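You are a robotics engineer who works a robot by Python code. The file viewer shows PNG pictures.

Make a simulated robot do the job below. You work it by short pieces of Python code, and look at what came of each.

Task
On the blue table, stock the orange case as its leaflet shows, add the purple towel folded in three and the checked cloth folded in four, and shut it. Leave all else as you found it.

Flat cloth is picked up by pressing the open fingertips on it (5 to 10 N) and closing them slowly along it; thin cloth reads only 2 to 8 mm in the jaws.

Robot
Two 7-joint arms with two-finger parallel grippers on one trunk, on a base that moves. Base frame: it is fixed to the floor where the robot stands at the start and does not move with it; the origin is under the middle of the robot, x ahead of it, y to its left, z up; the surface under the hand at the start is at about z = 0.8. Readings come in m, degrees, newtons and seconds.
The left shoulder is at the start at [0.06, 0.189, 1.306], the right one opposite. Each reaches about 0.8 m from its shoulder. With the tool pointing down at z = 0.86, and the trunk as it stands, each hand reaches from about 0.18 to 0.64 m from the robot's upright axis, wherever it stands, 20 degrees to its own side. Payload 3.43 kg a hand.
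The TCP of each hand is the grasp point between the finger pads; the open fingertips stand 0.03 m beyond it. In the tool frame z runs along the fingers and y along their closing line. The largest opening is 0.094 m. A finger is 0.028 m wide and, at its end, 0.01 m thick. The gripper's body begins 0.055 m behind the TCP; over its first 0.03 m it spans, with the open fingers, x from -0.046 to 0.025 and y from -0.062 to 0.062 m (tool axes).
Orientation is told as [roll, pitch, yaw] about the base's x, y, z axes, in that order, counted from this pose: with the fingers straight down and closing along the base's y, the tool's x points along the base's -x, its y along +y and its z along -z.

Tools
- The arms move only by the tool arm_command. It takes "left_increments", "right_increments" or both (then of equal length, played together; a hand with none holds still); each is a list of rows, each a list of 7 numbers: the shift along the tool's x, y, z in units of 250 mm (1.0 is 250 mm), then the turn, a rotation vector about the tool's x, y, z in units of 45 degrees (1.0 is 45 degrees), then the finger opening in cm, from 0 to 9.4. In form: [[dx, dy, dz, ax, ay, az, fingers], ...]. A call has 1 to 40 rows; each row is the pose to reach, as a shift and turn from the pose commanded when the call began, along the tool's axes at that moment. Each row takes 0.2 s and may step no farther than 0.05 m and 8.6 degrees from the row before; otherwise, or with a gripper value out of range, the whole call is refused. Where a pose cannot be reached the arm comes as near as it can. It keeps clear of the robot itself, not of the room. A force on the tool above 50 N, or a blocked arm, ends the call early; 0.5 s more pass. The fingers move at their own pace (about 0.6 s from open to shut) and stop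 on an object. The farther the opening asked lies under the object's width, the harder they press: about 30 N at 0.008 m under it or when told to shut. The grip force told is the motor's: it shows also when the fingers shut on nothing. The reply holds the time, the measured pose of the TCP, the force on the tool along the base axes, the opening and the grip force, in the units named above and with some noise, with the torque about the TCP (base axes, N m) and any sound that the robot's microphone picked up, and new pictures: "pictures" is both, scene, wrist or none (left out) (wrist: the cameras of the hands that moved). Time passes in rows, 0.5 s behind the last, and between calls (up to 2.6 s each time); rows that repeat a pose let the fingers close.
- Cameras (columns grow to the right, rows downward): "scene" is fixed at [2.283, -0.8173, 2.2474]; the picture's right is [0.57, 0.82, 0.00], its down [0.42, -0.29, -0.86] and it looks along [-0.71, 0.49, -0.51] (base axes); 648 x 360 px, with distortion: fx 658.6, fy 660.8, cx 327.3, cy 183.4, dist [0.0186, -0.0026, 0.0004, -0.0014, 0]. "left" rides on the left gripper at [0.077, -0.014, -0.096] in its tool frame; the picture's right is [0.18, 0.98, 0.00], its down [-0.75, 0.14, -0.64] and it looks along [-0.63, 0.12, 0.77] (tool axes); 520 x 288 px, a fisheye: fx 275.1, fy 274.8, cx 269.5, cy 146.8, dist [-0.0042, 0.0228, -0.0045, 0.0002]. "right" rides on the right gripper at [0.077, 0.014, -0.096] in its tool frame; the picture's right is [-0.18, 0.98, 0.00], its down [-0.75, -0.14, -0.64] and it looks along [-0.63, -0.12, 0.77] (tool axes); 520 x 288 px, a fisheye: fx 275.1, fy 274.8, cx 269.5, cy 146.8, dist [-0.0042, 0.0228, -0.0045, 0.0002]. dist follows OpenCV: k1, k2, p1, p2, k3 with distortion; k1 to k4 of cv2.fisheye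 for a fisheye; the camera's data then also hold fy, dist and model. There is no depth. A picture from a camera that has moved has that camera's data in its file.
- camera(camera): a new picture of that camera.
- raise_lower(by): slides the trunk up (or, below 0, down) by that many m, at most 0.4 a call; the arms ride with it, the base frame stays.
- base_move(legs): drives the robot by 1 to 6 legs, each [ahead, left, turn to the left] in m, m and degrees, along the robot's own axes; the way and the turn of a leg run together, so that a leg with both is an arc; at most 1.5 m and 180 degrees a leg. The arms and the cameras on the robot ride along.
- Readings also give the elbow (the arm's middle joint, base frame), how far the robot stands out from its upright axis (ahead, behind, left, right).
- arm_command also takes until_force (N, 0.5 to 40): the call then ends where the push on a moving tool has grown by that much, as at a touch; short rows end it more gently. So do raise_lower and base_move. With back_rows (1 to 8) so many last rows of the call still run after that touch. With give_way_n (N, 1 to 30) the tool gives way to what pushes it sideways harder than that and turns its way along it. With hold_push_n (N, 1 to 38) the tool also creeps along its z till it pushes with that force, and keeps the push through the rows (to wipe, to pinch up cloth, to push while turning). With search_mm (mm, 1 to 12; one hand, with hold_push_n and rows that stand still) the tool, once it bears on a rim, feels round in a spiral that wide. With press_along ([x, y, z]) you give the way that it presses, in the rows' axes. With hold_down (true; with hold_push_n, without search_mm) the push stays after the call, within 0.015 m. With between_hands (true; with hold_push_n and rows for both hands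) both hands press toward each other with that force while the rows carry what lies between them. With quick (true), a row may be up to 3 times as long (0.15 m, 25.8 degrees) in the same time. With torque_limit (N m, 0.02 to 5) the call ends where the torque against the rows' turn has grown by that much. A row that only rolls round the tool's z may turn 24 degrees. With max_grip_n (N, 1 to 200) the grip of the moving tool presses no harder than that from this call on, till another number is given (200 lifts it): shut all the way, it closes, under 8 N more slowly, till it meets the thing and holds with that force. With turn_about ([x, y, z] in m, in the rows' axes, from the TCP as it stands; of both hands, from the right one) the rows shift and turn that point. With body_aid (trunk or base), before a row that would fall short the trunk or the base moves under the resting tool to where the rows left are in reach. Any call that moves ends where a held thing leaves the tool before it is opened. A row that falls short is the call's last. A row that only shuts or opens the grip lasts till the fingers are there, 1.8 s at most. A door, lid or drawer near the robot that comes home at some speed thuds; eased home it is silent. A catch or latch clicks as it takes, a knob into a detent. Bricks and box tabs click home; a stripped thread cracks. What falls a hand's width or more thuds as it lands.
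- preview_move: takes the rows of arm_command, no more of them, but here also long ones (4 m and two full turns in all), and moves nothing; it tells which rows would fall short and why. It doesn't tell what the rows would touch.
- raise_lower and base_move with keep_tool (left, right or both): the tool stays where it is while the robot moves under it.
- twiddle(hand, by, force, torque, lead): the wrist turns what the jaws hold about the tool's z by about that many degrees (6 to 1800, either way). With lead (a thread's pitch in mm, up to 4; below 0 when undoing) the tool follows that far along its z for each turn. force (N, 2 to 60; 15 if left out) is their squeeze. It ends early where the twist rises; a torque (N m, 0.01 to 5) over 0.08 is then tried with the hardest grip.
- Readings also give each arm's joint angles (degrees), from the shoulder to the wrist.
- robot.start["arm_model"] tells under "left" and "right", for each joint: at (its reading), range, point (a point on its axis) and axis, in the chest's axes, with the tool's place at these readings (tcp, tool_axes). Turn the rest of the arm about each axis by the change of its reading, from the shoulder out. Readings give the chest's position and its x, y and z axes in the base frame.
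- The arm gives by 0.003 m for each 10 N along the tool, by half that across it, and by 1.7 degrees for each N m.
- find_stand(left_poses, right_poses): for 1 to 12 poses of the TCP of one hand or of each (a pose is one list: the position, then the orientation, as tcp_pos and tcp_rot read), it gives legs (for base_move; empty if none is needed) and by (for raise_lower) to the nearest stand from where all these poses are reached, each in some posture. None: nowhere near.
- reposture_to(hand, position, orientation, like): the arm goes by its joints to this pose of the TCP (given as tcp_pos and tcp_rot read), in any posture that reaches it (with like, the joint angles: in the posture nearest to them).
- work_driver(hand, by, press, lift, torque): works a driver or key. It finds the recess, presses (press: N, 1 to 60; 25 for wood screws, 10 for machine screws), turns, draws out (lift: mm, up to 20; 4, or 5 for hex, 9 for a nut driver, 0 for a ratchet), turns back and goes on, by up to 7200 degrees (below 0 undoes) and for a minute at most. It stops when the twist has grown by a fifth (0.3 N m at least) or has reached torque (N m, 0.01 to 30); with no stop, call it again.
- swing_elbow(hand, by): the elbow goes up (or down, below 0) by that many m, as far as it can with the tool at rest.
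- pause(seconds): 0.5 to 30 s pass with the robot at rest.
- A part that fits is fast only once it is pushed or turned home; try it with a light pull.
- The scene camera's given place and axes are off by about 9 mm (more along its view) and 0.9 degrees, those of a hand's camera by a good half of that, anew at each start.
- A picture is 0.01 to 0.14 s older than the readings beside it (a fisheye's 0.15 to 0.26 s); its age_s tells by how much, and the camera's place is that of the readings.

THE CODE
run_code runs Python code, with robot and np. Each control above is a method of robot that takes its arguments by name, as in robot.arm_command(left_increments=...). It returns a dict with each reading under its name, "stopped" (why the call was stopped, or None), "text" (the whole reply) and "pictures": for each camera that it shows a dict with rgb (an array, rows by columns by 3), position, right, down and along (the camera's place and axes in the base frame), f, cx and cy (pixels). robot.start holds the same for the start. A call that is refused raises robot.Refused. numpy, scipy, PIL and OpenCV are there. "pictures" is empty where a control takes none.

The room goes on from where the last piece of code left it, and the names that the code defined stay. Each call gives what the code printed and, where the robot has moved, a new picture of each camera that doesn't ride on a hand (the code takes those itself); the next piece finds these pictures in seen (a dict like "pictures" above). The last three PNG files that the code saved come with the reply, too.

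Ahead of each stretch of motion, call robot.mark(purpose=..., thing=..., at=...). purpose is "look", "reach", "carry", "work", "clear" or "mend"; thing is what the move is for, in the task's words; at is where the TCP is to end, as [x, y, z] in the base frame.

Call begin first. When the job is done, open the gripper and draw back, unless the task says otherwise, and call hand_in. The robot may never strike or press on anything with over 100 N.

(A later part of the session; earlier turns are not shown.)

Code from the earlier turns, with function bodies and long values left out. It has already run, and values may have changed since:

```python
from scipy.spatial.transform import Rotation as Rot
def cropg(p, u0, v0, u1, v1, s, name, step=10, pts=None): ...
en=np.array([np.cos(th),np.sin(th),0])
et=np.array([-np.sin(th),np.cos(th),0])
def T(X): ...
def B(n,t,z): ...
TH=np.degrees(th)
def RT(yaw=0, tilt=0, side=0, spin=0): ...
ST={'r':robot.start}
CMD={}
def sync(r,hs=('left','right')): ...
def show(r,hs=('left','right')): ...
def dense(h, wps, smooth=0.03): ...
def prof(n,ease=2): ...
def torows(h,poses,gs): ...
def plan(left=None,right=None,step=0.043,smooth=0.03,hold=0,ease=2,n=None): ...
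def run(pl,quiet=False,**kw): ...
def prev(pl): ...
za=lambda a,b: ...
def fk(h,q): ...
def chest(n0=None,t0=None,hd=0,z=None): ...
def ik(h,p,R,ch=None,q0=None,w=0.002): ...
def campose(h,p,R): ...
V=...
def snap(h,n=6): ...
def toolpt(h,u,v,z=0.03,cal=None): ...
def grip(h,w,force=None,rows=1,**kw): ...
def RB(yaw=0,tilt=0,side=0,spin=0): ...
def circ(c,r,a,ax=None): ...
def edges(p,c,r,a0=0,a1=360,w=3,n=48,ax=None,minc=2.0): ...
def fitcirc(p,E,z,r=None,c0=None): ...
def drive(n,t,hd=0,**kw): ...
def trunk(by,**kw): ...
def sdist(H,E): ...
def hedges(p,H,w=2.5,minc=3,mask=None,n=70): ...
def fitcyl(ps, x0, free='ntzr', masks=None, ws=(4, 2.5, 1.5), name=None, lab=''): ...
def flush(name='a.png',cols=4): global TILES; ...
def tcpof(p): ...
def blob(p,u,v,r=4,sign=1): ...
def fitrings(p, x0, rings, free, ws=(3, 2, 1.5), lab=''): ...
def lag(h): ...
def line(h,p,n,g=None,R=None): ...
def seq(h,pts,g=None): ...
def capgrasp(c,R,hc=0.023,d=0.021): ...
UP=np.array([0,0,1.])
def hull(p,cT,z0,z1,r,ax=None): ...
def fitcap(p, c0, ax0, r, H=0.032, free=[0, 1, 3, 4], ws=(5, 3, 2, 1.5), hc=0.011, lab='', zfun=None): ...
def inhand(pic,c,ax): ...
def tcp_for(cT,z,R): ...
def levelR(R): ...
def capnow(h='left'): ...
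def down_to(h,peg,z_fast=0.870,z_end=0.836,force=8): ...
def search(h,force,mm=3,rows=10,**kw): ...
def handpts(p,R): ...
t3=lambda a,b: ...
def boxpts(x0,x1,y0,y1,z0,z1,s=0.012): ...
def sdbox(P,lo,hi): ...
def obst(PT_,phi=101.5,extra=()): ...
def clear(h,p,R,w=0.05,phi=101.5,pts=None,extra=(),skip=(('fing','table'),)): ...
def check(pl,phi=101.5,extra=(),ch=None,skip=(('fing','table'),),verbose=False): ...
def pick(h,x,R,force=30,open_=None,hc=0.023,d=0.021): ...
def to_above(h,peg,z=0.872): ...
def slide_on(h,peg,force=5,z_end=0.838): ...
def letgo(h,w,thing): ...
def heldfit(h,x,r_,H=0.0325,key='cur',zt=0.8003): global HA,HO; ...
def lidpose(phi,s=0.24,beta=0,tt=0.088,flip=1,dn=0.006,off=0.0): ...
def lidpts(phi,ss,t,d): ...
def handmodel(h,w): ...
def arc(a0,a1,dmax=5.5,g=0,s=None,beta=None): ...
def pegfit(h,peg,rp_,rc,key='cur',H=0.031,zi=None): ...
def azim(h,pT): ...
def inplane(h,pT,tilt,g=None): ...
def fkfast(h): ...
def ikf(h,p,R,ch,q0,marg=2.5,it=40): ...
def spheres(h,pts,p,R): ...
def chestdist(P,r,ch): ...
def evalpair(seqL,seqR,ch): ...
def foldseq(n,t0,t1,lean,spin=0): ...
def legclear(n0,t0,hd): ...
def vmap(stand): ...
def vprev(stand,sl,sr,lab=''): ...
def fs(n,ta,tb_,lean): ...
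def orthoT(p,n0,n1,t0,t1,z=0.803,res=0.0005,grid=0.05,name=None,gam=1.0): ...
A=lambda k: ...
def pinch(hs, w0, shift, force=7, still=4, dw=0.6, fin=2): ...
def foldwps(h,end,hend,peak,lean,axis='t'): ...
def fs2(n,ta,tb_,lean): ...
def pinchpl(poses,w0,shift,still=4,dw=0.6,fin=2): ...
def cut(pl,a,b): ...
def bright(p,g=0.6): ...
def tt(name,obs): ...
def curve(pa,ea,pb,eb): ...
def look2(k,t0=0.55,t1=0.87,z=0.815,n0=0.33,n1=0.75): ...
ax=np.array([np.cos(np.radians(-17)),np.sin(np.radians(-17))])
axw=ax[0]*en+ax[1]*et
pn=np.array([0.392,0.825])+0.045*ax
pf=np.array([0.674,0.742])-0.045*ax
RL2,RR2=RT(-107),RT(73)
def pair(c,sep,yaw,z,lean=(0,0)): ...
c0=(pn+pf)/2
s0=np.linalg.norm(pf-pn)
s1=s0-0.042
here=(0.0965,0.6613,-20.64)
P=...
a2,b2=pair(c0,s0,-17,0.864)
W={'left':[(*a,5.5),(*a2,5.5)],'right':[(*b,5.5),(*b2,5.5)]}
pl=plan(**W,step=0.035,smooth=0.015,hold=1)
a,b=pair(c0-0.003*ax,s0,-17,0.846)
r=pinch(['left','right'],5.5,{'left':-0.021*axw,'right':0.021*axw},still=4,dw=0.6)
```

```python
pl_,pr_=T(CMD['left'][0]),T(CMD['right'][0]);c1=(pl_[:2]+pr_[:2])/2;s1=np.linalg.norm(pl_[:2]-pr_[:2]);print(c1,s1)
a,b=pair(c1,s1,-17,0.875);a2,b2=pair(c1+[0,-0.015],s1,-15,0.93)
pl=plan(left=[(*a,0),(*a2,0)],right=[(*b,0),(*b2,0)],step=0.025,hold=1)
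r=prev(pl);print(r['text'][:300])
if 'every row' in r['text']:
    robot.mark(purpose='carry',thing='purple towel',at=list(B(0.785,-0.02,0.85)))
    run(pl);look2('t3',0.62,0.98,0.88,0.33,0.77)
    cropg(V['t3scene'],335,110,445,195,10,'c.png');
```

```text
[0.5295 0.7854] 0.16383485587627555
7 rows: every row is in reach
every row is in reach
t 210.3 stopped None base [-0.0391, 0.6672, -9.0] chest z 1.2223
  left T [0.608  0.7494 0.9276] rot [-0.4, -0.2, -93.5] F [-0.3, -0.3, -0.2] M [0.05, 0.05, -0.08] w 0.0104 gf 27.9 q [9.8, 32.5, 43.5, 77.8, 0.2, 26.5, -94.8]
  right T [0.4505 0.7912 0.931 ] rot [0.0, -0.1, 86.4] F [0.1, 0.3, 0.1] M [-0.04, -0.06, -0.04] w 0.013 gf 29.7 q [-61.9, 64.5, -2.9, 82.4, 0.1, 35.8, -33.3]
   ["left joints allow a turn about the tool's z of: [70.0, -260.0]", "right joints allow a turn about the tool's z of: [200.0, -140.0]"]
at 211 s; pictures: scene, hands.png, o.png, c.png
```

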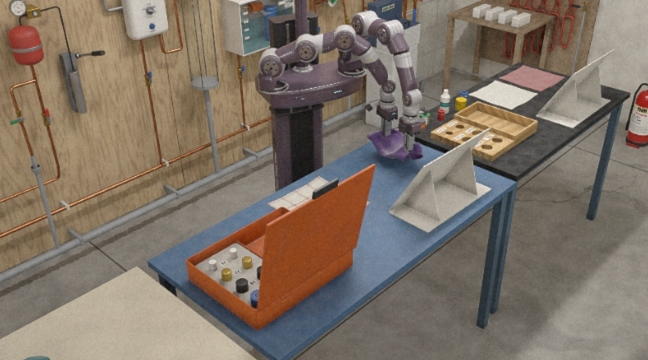

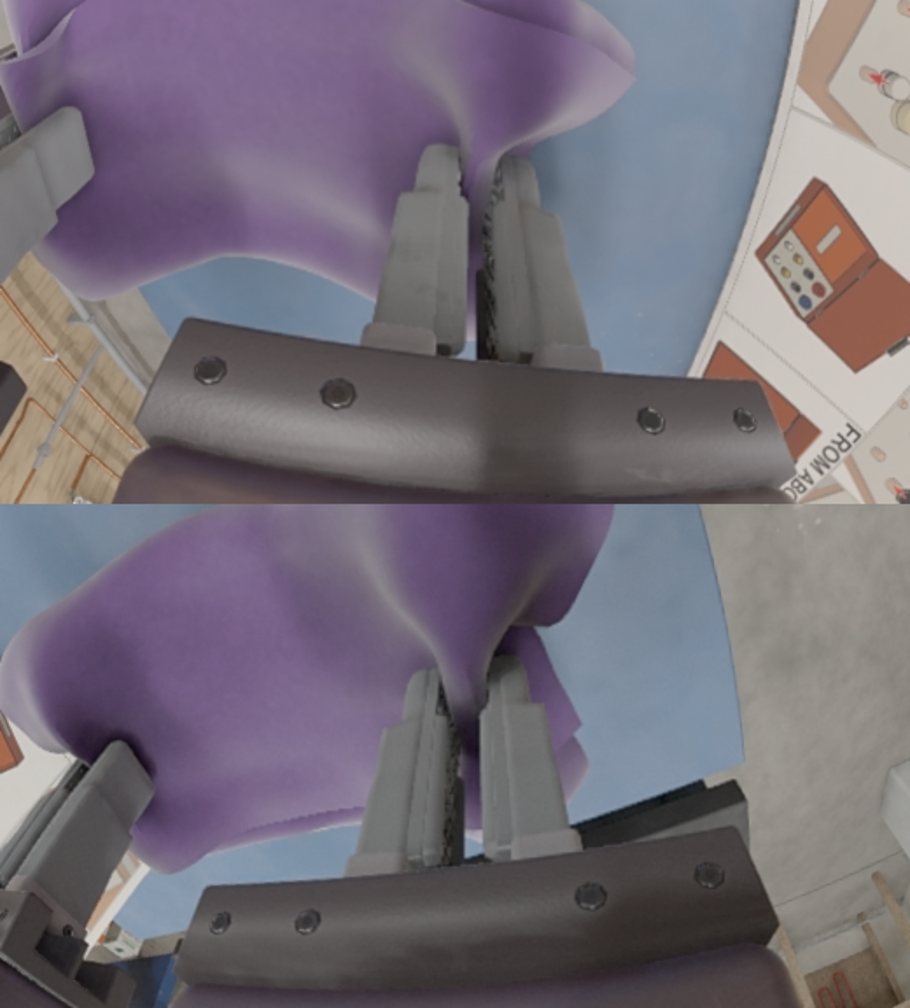

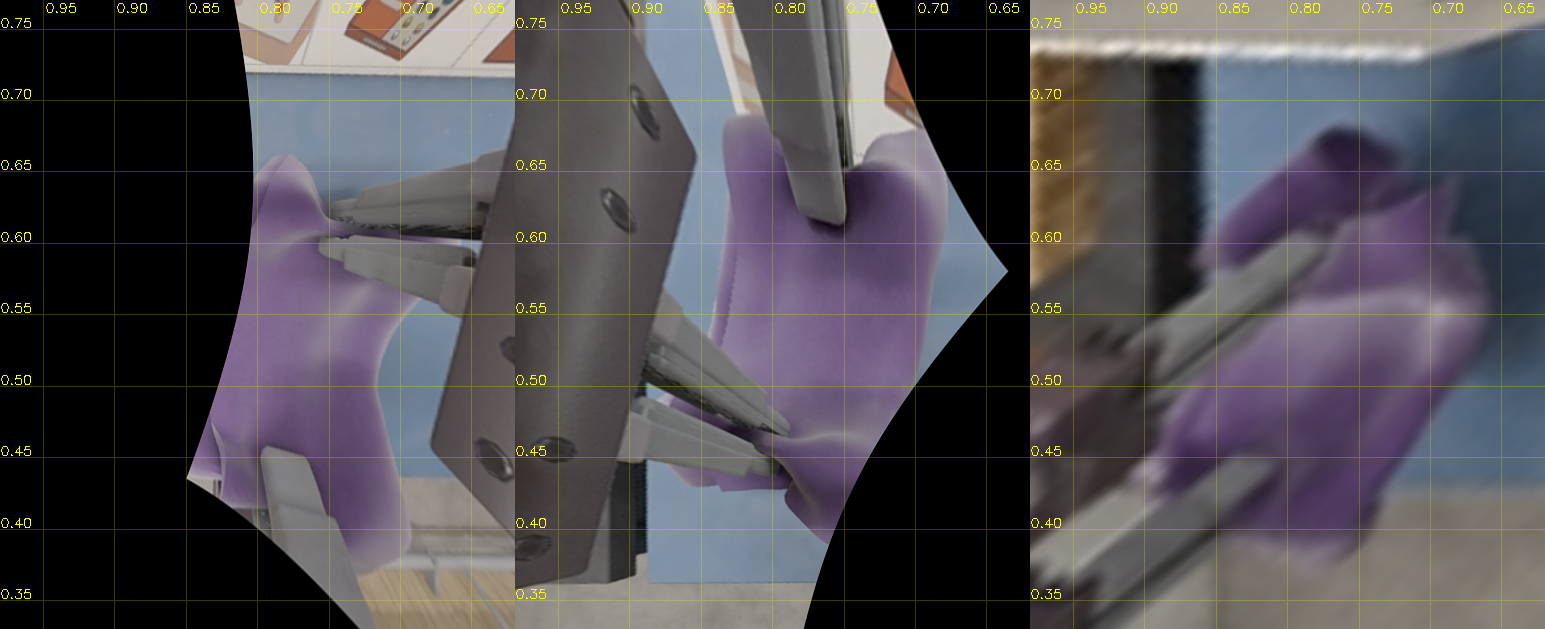

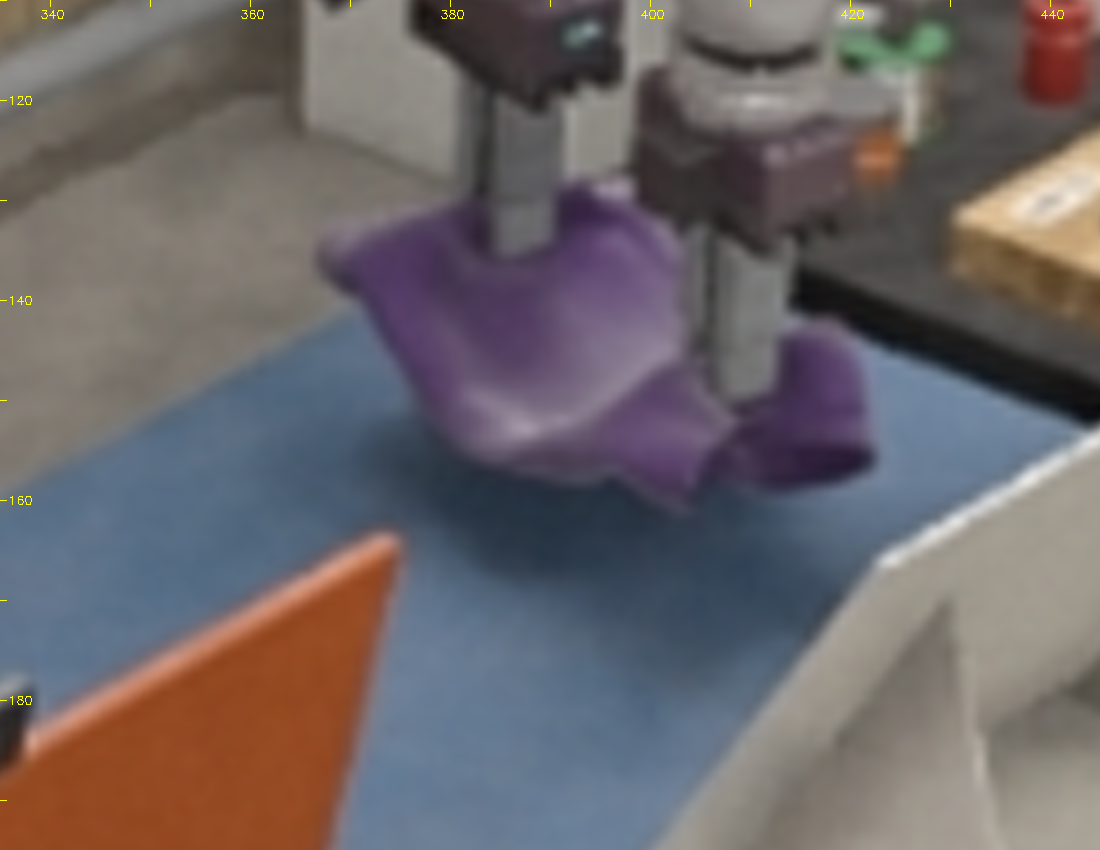

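```python
a,b=pair((0.532,0.69),s1,-8,0.985);a2,b2=pair((0.5325,0.59),s1,0,1.0)
pl=plan(left=[(*a,0),(*a2,0)],right=[(*b,0),(*b2,0)],step=0.035)
r=prev(pl);print(r['text'][:300])
if 'every row' in r['text']:
    r=run(pl)
    if not r['stopped']:
        bn,bt=T(r['robot x, y, heading'][:2]+[0])[:2];hd=r['robot x, y, heading'][2]-TH
        drive(bn+0.1695,bt-0.61,hd)
        look2('t4',-0.2,0.2,0.886,0.48,0.92)
```

```text
9 rows: every row is in reach
every row is in reach
t 212.8 stopped None base [-0.0391, 0.6672, -9.0] chest z 1.2222
  left T [0.6133 0.5904 0.9975] rot [0.1, 0.1, -78.4] F [-0.3, -0.2, -0.2] M [0.0, 0.0, -0.17] w 0.0101 gf 27.7 q [-10.0, 34.5, 33.4, 69.9, -0.2, 42.0, -59.6]
  right T [0.4508 0.5888 1.0005] rot [0.3, 0.0, 101.7] F [0.2, 0.8, -0.5] M [-0.09, -0.04, -0.1] w 0.0125 gf 28.3 q [-38.8, 39.7, 4.2, 110.4, 0.1, 25.9, -71.6]
   ["left joints allow a turn about the tool's z of: [110.0, -230.0]", "right joints allow a turn about the tool's z of: [240.0, -100.0]"]
leg [0.37367720510217933, -0.5110729853817592, 0.0]
t 216.8 stopped None base [0.2518, 0.1036, -8.9] chest z 1.2222
  left T [ 0.7855 -0.0194  0.9972] rot [0.1, 0.1, -78.3] F [-0.1, -0.9, 0.1] M [0.11, 0.04, -0.17] w 0.0101 gf 27.3 q [-10.0, 34.4, 33.5, 70.0, -0.2, 41.9, -59.6]
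  right T [ 0.6241 -0.0211  1.0005] rot [0.3, 0.0, 101.9] F [-0.3, 0.5, 0.3] M [-0.06, -0.11, -0.09] w 0.0125 gf 28.4 q [-38.8, 39.8, 4.1, 110.4, 0.1, 26.0, -71.6]
base T [0.2675 0.0506 0.    ] [0.56, 0.26, 0.26, 0.28]
at 217 s; pictures: scene, hands.png, o.png
```

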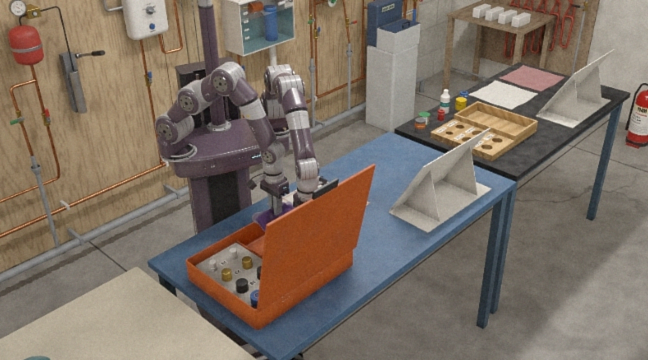

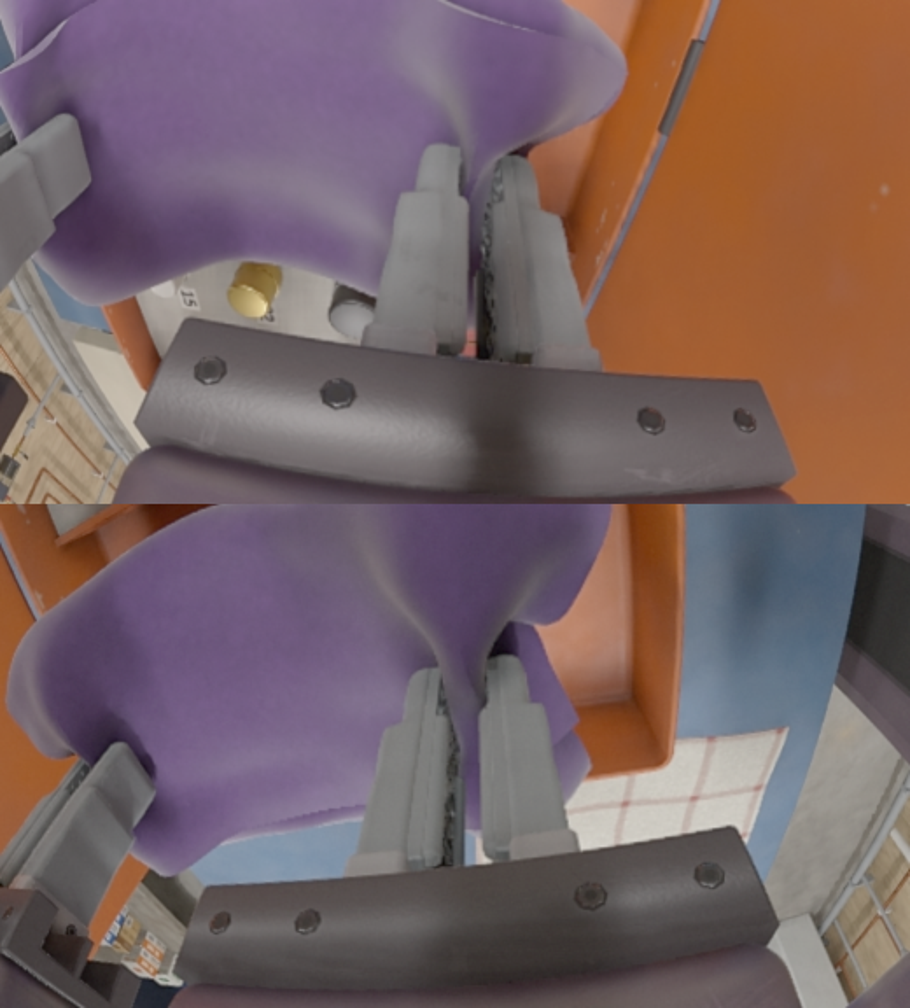

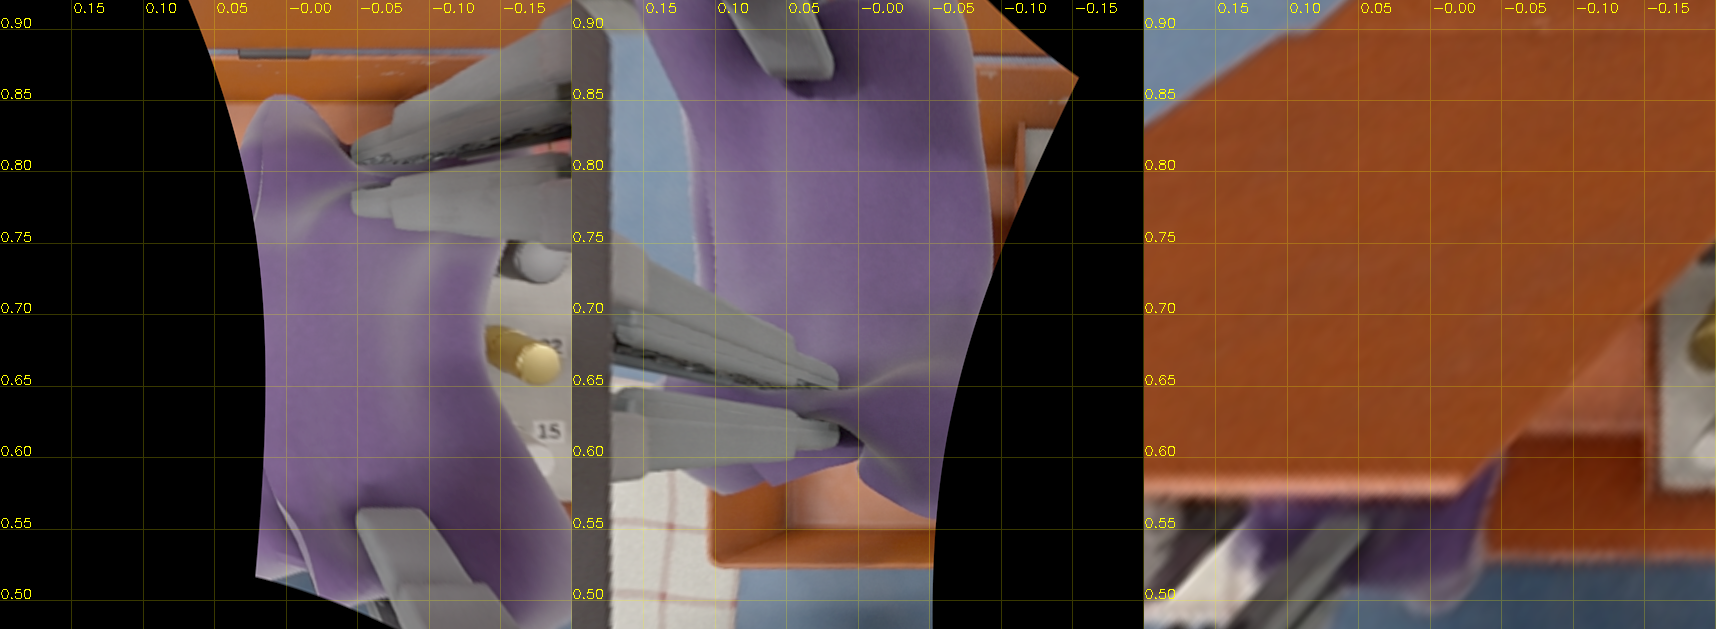

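```python
ya=3.0
a,b=pair((0.702,-0.026),s1,ya,0.93);a2,b2=pair((0.702,-0.026),s1,ya,0.861)
pl=plan(left=[(*a,0),(*a2,0)],right=[(*b,0),(*b2,0)],step=0.025)
r=prev(pl);print(r['text'][:300])
a3,b3=pair((0.702,-0.026),s1+0.044,ya,0.85)
print(check(plan(left=[(*a2,1),(*a3,5.5)],right=[(*b2,1),(*b3,5.5)],step=0.04),101.5))
```

```text
8 rows: every row is in reach
every row is in reach
left clearance [(0.022, 'fing-case', 6), (0.035, 'body-case', 5), (0.049, 'body-lid', 4), (0.059, 'body-lid', 3)]
right clearance [(0.022, 'fing-case', 6), (0.037, 'body-case', 5), (0.055, 'body-case', 4), (0.063, 'fing-case', 3)]
None
at 217 s; pictures: scene
```

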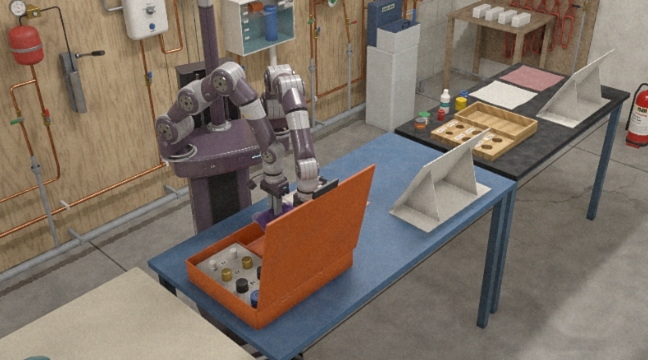

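```python
pl=plan(left=[(*a,0),(*a2,0)],right=[(*b,0),(*b2,0)],step=0.025,hold=1)
run(pl);look2('t5',-0.2,0.2,0.82,0.48,0.92)
```

```text
t 218.9 stopped None base [0.2518, 0.1035, -8.9] chest z 1.2223
  left T [ 0.784  -0.0208  0.8615] rot [-0.1, -0.2, -75.5] F [0.0, 0.0, 1.2] M [0.01, -0.02, -0.17] w 0.0101 gf 26.7 q [-10.2, 54.3, 35.3, 59.3, 0.3, 31.0, -57.1]
  right T [ 0.62   -0.0295  0.8646] rot [0.3, -0.1, 104.5] F [-0.5, 0.0, 0.5] M [-0.01, -0.08, -0.09] w 0.0125 gf 28.5 q [-37.7, 58.1, 11.1, 100.2, 0.5, 10.6, -75.8]
   ["left joints allow a turn about the tool's z of: [110.0, -220.0]", "right joints allow a turn about the tool's z of: [250.0, -100.0]"]
at 219 s; pictures: scene, hands.png, o.png
```

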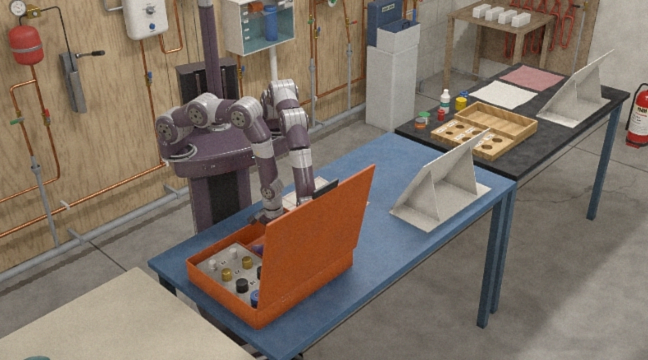

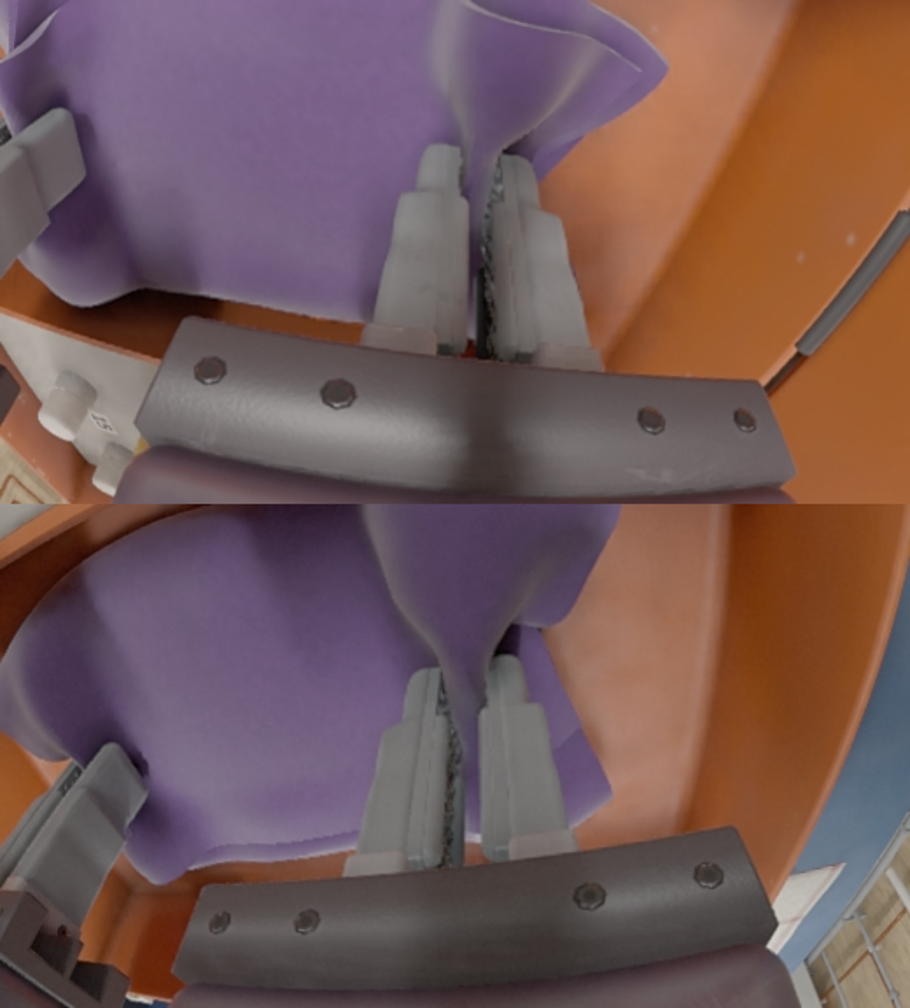

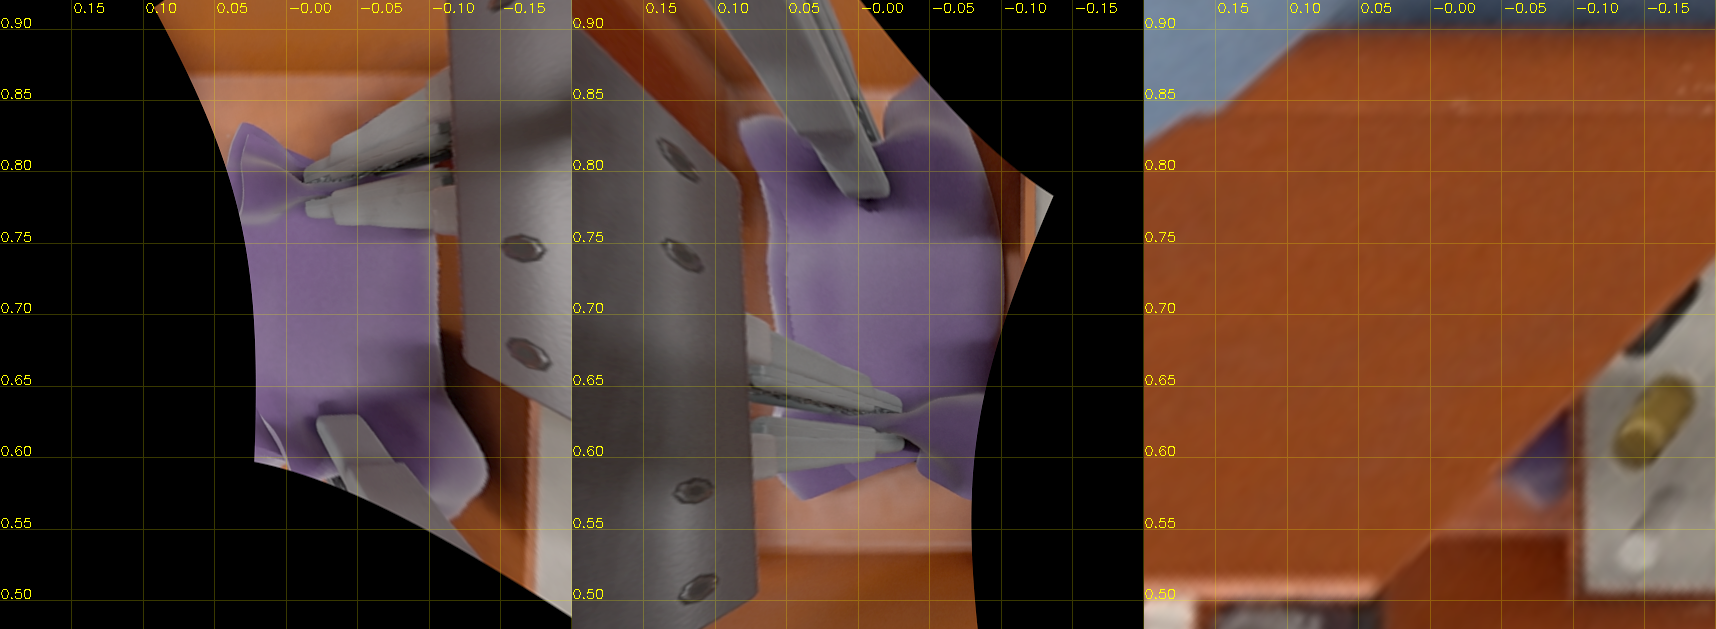

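```python
d3=np.cos(np.radians(ya))*en+np.sin(np.radians(ya))*et
ws=[0,0,0,1.9,2.6,3.3,4.0,4.7,5.4,5.4]
def unp(h,sg,tot=0.021):
    p,R=CMD[h];return ([(p+sg*d3*tot*max(0,(w-1.2)/4.2),R) for w in ws],ws)
robot.mark(purpose='clear',thing='purple towel',at=list(CMD['left'][0]+0.021*d3))
r=run({'left':unp('left',1),'right':unp('right',-1)},hold_push_n=3)
W={h:[(CMD[h][0]+0.11*UP-(0.012*en if h=='left' else -0.004*en),CMD[h][1],5.4)] for h in('left','right')}
pl=plan(**W,step=0.035,hold=1)
r=prev(pl);print(r['text'][:200])
if 'every row' in r['text']:
    run(pl);look2('t6',-0.2,0.2,0.82,0.48,0.92)
```

```text
t 221.3 stopped None base [0.2518, 0.1035, -8.9] chest z 1.2223
  left T [ 0.8049 -0.0201  0.8611] rot [-0.1, -0.1, -75.3] F [0.1, -0.5, 0.1] M [0.06, 0.04, 0.0] w 0.0538 gf 0.0 q [-8.9, 58.1, 32.2, 55.3, 0.1, 34.4, -58.0]
  right T [ 0.5987 -0.0313  0.8639] rot [0.0, 0.0, 104.5] F [0.0, 0.4, 0.2] M [-0.04, 0.0, 0.0] w 0.0541 gf 0.1 q [-38.6, 56.1, 13.3, 104.3, -0.3, 6.3, -74.1]
   ["left joints allow a turn about the tool's z of: [110.0, -230.0]", "right joints allow a turn about the tool's z of: [240.0, -100.0]"]
7 rows: every row is in reach
every row is in reach
t 223.1 stopped None base [0.2518, 0.1035, -8.9] chest z 1.2223
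  left T [ 0.7925 -0.0205  0.971 ] rot [-0.1, -0.1, -75.2] F [-0.1, -0.2, 0.2] M [0.02, -0.01, -0.01] w 0.0538 gf 0.1 q [-9.7, 39.3, 33.0, 67.4, 0.1, 40.3, -57.1]
  right T [ 0.6029 -0.0308  0.9738] rot [0.0, -0.1, 104.5] F [-0.2, 0.3, 0.3] M [-0.03, -0.03, 0.0] w 0.0541 gf 0.1 q [-38.4, 39.1, 9.4, 112.9, 0.2, 18.5, -74.8]
   ["left joints allow a turn about the tool's z of: [110.0, -230.0]", "right joints allow a turn about the tool's z of: [240.0, -100.0]"]
at 223 s; pictures: scene, hands.png, o.png
```

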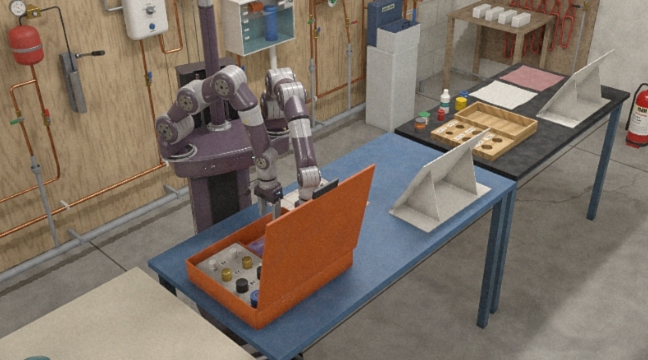

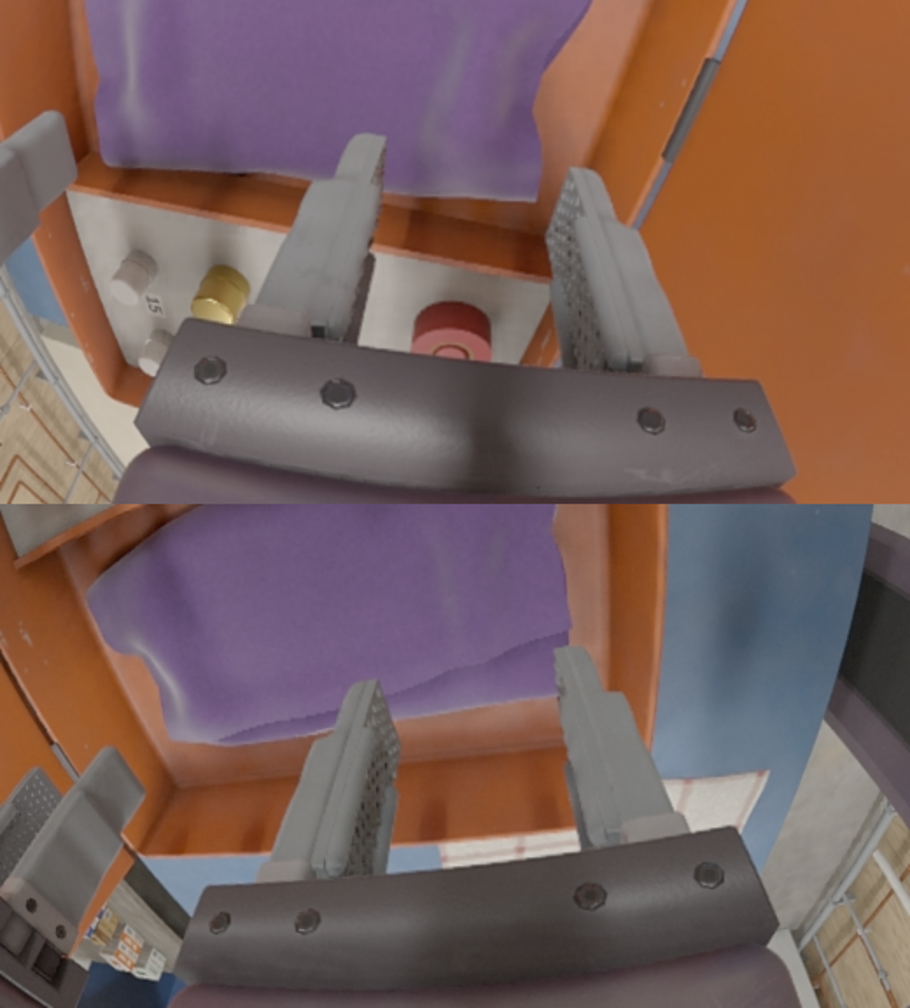

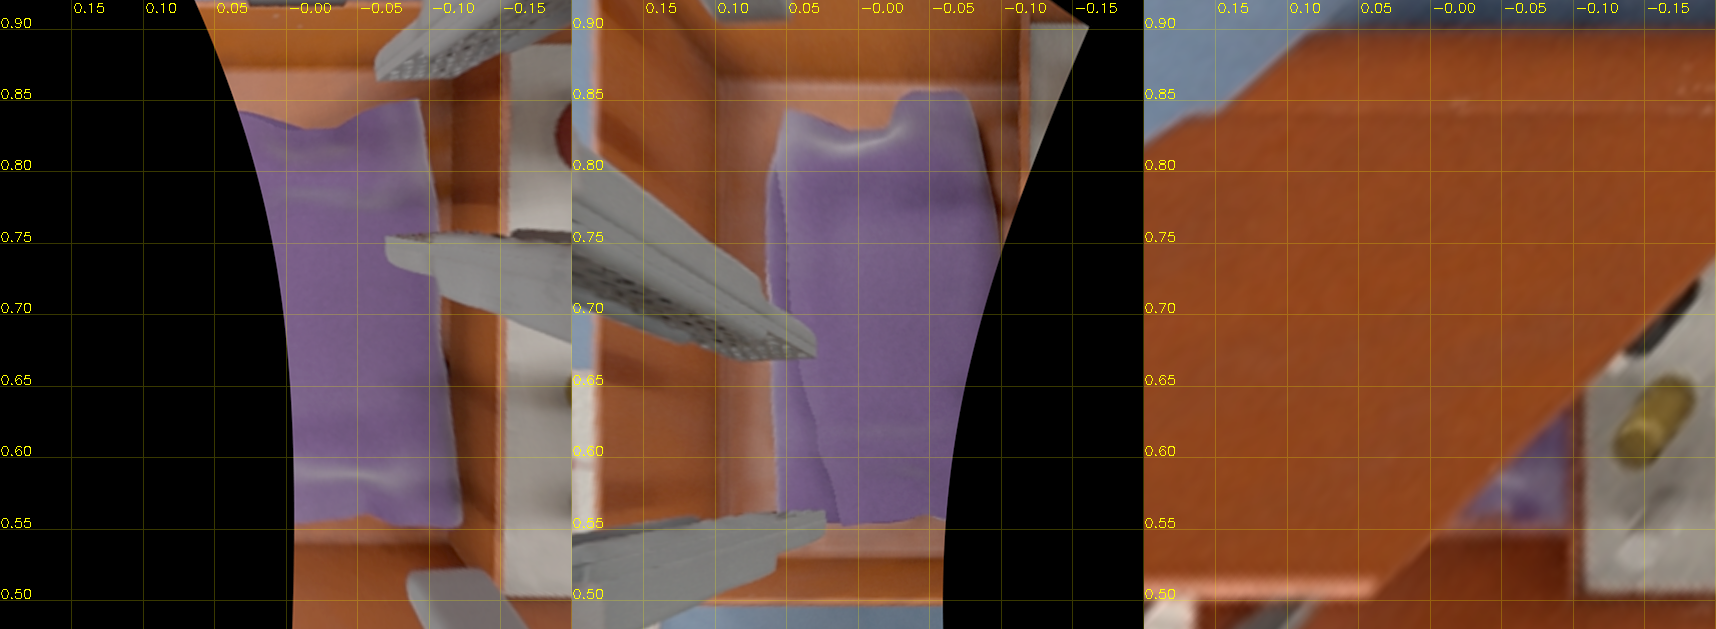

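```python
def side(n,ztip,lean=0,tl=0.38,tr=0.21):
    out=[]
    for t_,sp,off in((tl,-90,0.004),(tr,90,0.006)):
        R=RT(0,lean,0,sp);out.append((B(n,t_,ztip+off)-0.03*R[:,2],R))
    return out
P=[side(0.531,0.87),side(0.531,0.80),side(0.531,0.88),side(0.52,0.965),side(0.56,0.94,-4),side(0.62,0.885,-9),side(0.69,0.815,-15),side(0.72,0.84,-10),side(0.71,0.89,0)]
for st in [(0.13,0.28,0),(0.15,0.29,0),(0.11,0.29,0),(0.15,0.25,0)]:
    vprev(st,[p[0] for p in P],[p[1] for p in P])
    x,y,h=ST['r']['robot x, y, heading']
    c=B(st[0],st[1],1.222);C=Rot.from_euler('z',TH+st[2],degrees=True).as_matrix()
    for hh,k in(('left',0),('right',1)):
        q=None;o=[]
        for p in P:
            q,e,_=ik(hh,*p[k],(c,C),q0=q);o.append(int(q[5]))
        print('   ',hh,o)
```

```text
(0.13, 0.28, 0) left hand would fall short: row 7, 8, 9 (row 7: joint 6 at its end (1 is at the shoulder); short by 0.044 m and 3.0 degrees; another posture of the arm reaches the last pose; with body_aid the robot looks for a place from which the rows are in reach)
right hand would fall short: row 7, 8, 9 (row 7: joint 6 at its end (1 is at th
    left [16, 11, 17, 26, 33, 45, 53, 53, 44]
    right [10, 5, 11, 20, 29, 43, 53, 53, 46]
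 (0.15, 0.29, 0) left hand would fall short: row 7, 8 (row 7: joint 6 at its end (1 is at the shoulder); short by 0.028 m and 2.0 degrees; another posture of the arm reaches the last pose; with body_aid the robot looks for a place from which the rows are in reach)
right hand would fall short: row 7, 8 (row 7: joint 6 at its end (1 is at the shou
    left [14, 8, 15, 24, 31, 42, 53, 53, 40]
    right [7, 1, 8, 17, 26, 38, 53, 53, 41]
 (0.11, 0.29, 0) left hand would fall short: row 7, 8, 9 (row 7: joint 6 at its end (1 is at the shoulder); short by 0.065 m and 4.0 degrees; another posture of the arm reaches the last pose; with body_aid the robot looks for a place from which the rows are in reach)
right hand would fall short: row 7, 8, 9 (row 7: joint 6 at its end (1 is at th
    left [20, 15, 20, 29, 37, 50, 53, 53, 51]
    right [13, 8, 14, 23, 32, 46, 53, 53, 51]
 (0.15, 0.25, 0) left hand would fall short: row 7, 8 (row 7: joint 6 at its end (1 is at the shoulder); short by 0.022 m and 1.0 degrees; another posture of the arm reaches the last pose; with body_aid the robot looks for a place from which the rows are in reach)
right hand would fall short: row 7, 8 (row 7: joint 6 at its end (1 is at the shou
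    left [12, 7, 13, 22, 30, 41, 53, 53, 39]
    right [9, 4, 10, 19, 28, 40, 53, 53, 43]
at 223 s; pictures: scene
```

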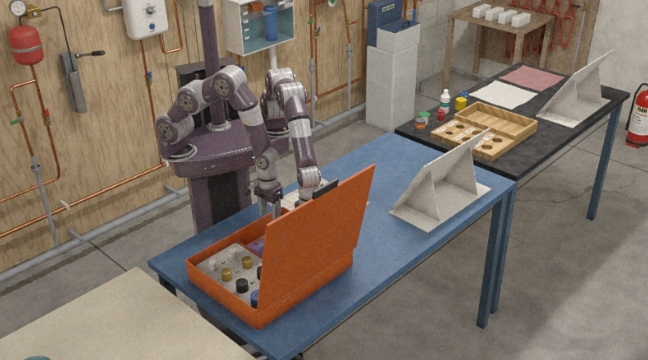

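```python
P=[side(0.531,0.87),side(0.531,0.80),side(0.52,0.86),side(0.485,0.925),side(0.455,0.95),side(0.495,0.925,-4),side(0.555,0.865,-10),side(0.615,0.812,-15),side(0.64,0.84,-10),side(0.63,0.89,0)]
for st in [(0.13,0.28,0),(0.12,0.29,0),(0.11,0.29,0)]:
    vprev(st,[p[0] for p in P],[p[1] for p in P])
    c=B(st[0],st[1],1.222);C=Rot.from_euler('z',TH+st[2],degrees=True).as_matrix()
    for hh,k in(('left',0),('right',1)):
        q=None;o=[]
        for p in P:
            q,e,_=ik(hh,*p[k],(c,C),q0=q);o.append(int(q[5]))
        print('   ',hh,o)
```

```text
(0.13, 0.28, 0) every row is in reach
    left [16, 11, 14, 16, 16, 23, 34, 51, 48, 32]
    right [10, 5, 8, 9, 9, 17, 30, 49, 46, 29]
 (0.12, 0.29, 0) every row is in reach
    left [18, 13, 16, 18, 17, 24, 36, 53, 51, 34]
    right [12, 6, 9, 10, 10, 18, 32, 51, 48, 31]
 (0.11, 0.29, 0) every row is in reach
    left [20, 15, 17, 19, 19, 26, 38, 53, 51, 33]
    right [13, 8, 10, 12, 11, 20, 34, 53, 51, 32]
at 223 s; pictures: scene
```

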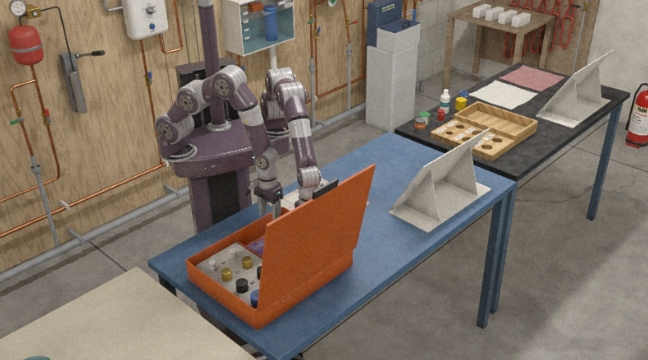

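```python
robot.mark(purpose='reach',thing='checked cloth',at=list(side(0.531,0.80)[0][0]))
r=drive(0.128,0.285,0)
if not r['stopped']:
    a,b=side(0.531,0.865)
    # the near hand moves out to the right first while the far one comes in
    am=(B(0.60,0.395,0.95),RT(8,0,0,-90));bm=(B(0.495,0.235,0.95),RT(8,0,0,90))
    pl=plan(left=[(*am,4.5),(*a,4.0)],right=[(*bm,4.5),(*b,4.0)],step=0.04,hold=1)
    r=prev(pl);print(r['text'][:300])
    if 'every row' in r['text']:
        run(pl);look2('c1',0.10,0.50,0.802,0.33,0.73)
```

```text
leg [-0.1800416784601643, 0.20692230859434024, 20.543901650768277]
t 225.5 stopped None base [0.0706, 0.3064, 12.0] chest z 1.2225
  left T [0.6468 0.3995 0.9711] rot [-0.1, -0.1, -54.8] F [0.1, 0.0, 0.2] M [-0.01, 0.02, -0.01] w 0.0538 gf 0.0 q [-9.7, 39.2, 33.0, 67.4, 0.1, 40.3, -57.1]
  right T [0.4729 0.324  0.9741] rot [0.0, 0.0, 124.9] F [-0.5, 0.3, 0.1] M [-0.03, -0.06, 0.0] w 0.0541 gf 0.0 q [-38.4, 39.1, 9.4, 112.9, 0.1, 18.5, -74.7]
base T [0.131  0.2858 0.    ] [0.57, 0.26, 0.27, 0.28]
8 rows: every row is in reach
every row is in reach
t 228.1 stopped None base [0.0706, 0.3064, 12.0] chest z 1.2225
  left T [0.5312 0.3801 0.8989] rot [0.0, 0.0, -78.3] F [0.2, -0.3, 0.4] M [0.04, 0.03, -0.01] w 0.0408 gf 0.0 q [-15.7, 30.9, 48.4, 84.2, -0.2, 16.4, -74.3]
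  right T [0.5316 0.2104 0.9008] rot [0.1, -0.1, 101.8] F [-0.6, 0.5, 0.1] M [-0.05, -0.08, 0.0] w 0.0411 gf 0.0 q [-18.2, 49.2, 13.9, 106.9, 0.5, 9.9, -72.2]
   ["left joints allow a turn about the tool's z of: [90.0, -240.0]", "right joints allow a turn about the tool's z of: [240.0, -100.0]"]
at 228 s; pictures: scene, hands.png, o.png
```

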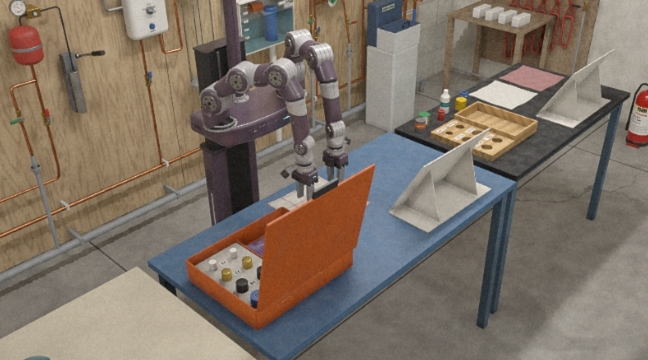

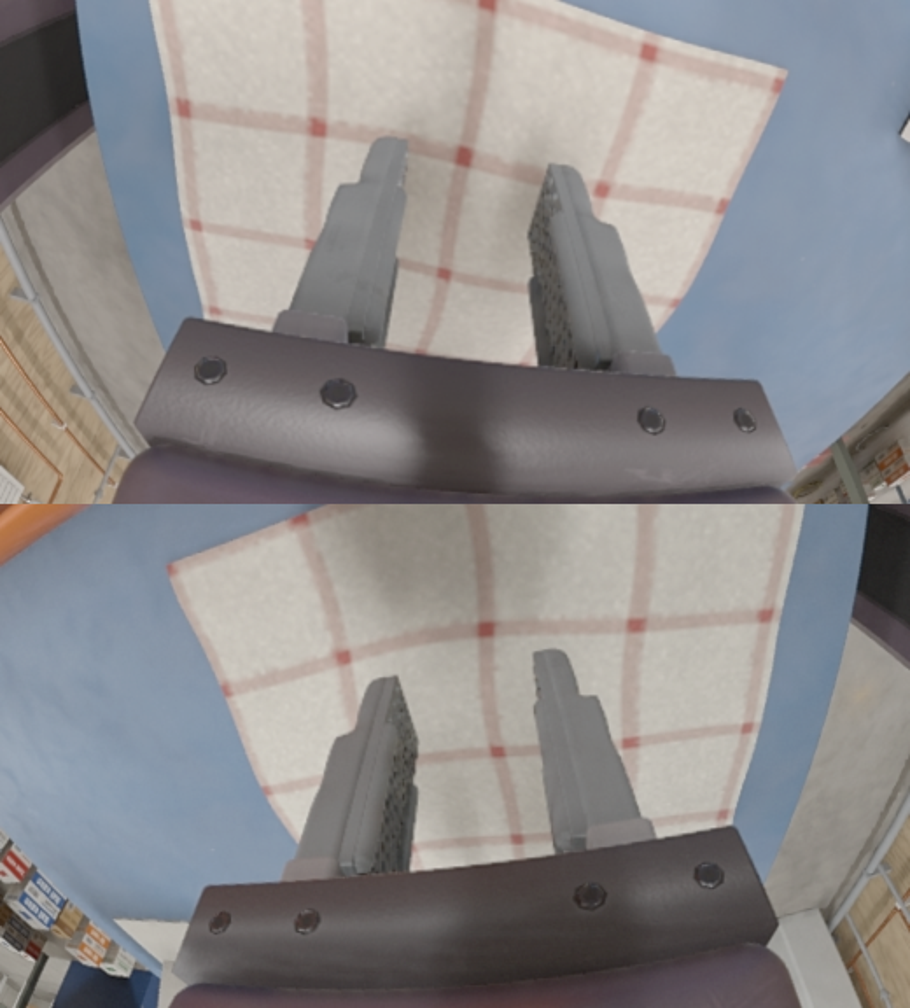

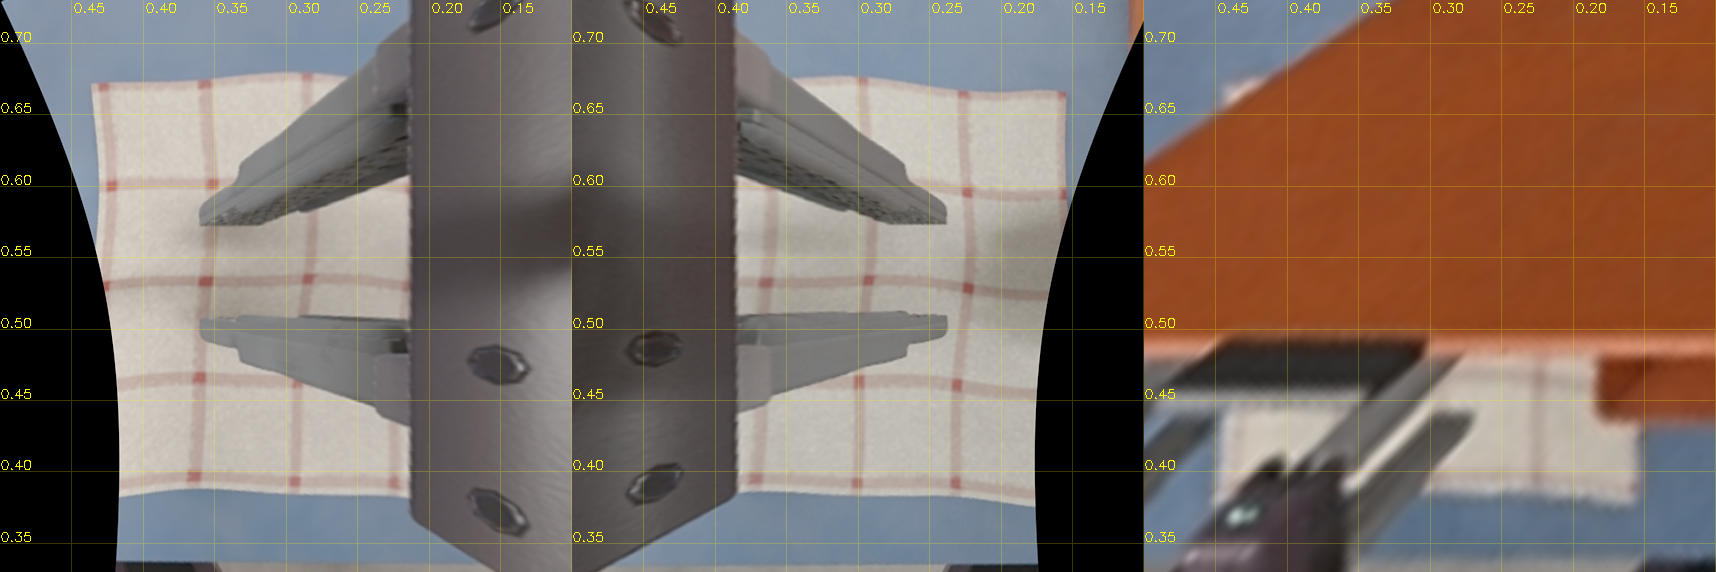

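```python
W={'left':[(B(0.5315,0.373,0.8385),RT(0,0,0,-90),4.0)],'right':[(B(0.526,0.21,0.841),RT(0,0,0,90),4.0)]}
pl=plan(**W,step=0.028);r=prev(pl);print(r['text'][:200])
if 'every row' in r['text']:
    run(pl)
    robot.mark(purpose='work',thing='checked cloth',at=list(B(0.5315,0.373,0.835)))
    r=pinch(['left','right'],4.0,{'left':0*en,'right':0*en})
    look2('c2',0.10,0.50,0.802,0.33,0.73)
```

```text
4 rows: every row is in reach
every row is in reach
t 229.3 stopped None base [0.0706, 0.3064, 12.0] chest z 1.2225
  left T [0.5326 0.3731 0.8384] rot [0.0, 0.0, -78.3] F [-0.1, -0.2, 0.3] M [0.02, -0.02, 0.0] w 0.0408 gf 0.0 q [-16.7, 42.5, 49.0, 76.1, -0.2, 12.4, -73.3]
  right T [0.5262 0.2097 0.8406] rot [0.1, -0.1, 101.8] F [-0.3, 0.2, 0.2] M [-0.02, -0.05, 0.0] w 0.0411 gf 0.1 q [-18.3, 58.5, 16.5, 100.6, 0.9, 4.4, -72.4]
   ["left joints allow a turn about the tool's z of: [100.0, -240.0]", "right joints allow a turn about the tool's z of: [250.0, -100.0]"]
t 236.6 stopped None base [0.0706, 0.3064, 12.0] chest z 1.2225
  left T [0.5327 0.3727 0.8326] rot [0.2, 0.1, -78.3] F [-0.3, -2.5, 7.7] M [-0.1, 0.04, -0.01] w 0.0021 gf 13.5 q [-16.8, 43.8, 48.8, 75.1, -0.9, 12.0, -72.5]
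  right T [0.527  0.2109 0.8351] rot [-0.2, 0.1, 101.8] F [-1.3, 3.2, 7.3] M [0.09, -0.05, 0.01] w 0.0023 gf 9.1 q [-18.6, 59.5, 16.6, 99.5, -1.8, 4.2, -69.5]
   ["left joints allow a turn about the tool's z of: [100.0, -240.0]", "right joints allow a turn about the tool's z of: [250.0, -100.0]"]
at 237 s; pictures: scene, hands.png, o.png
```

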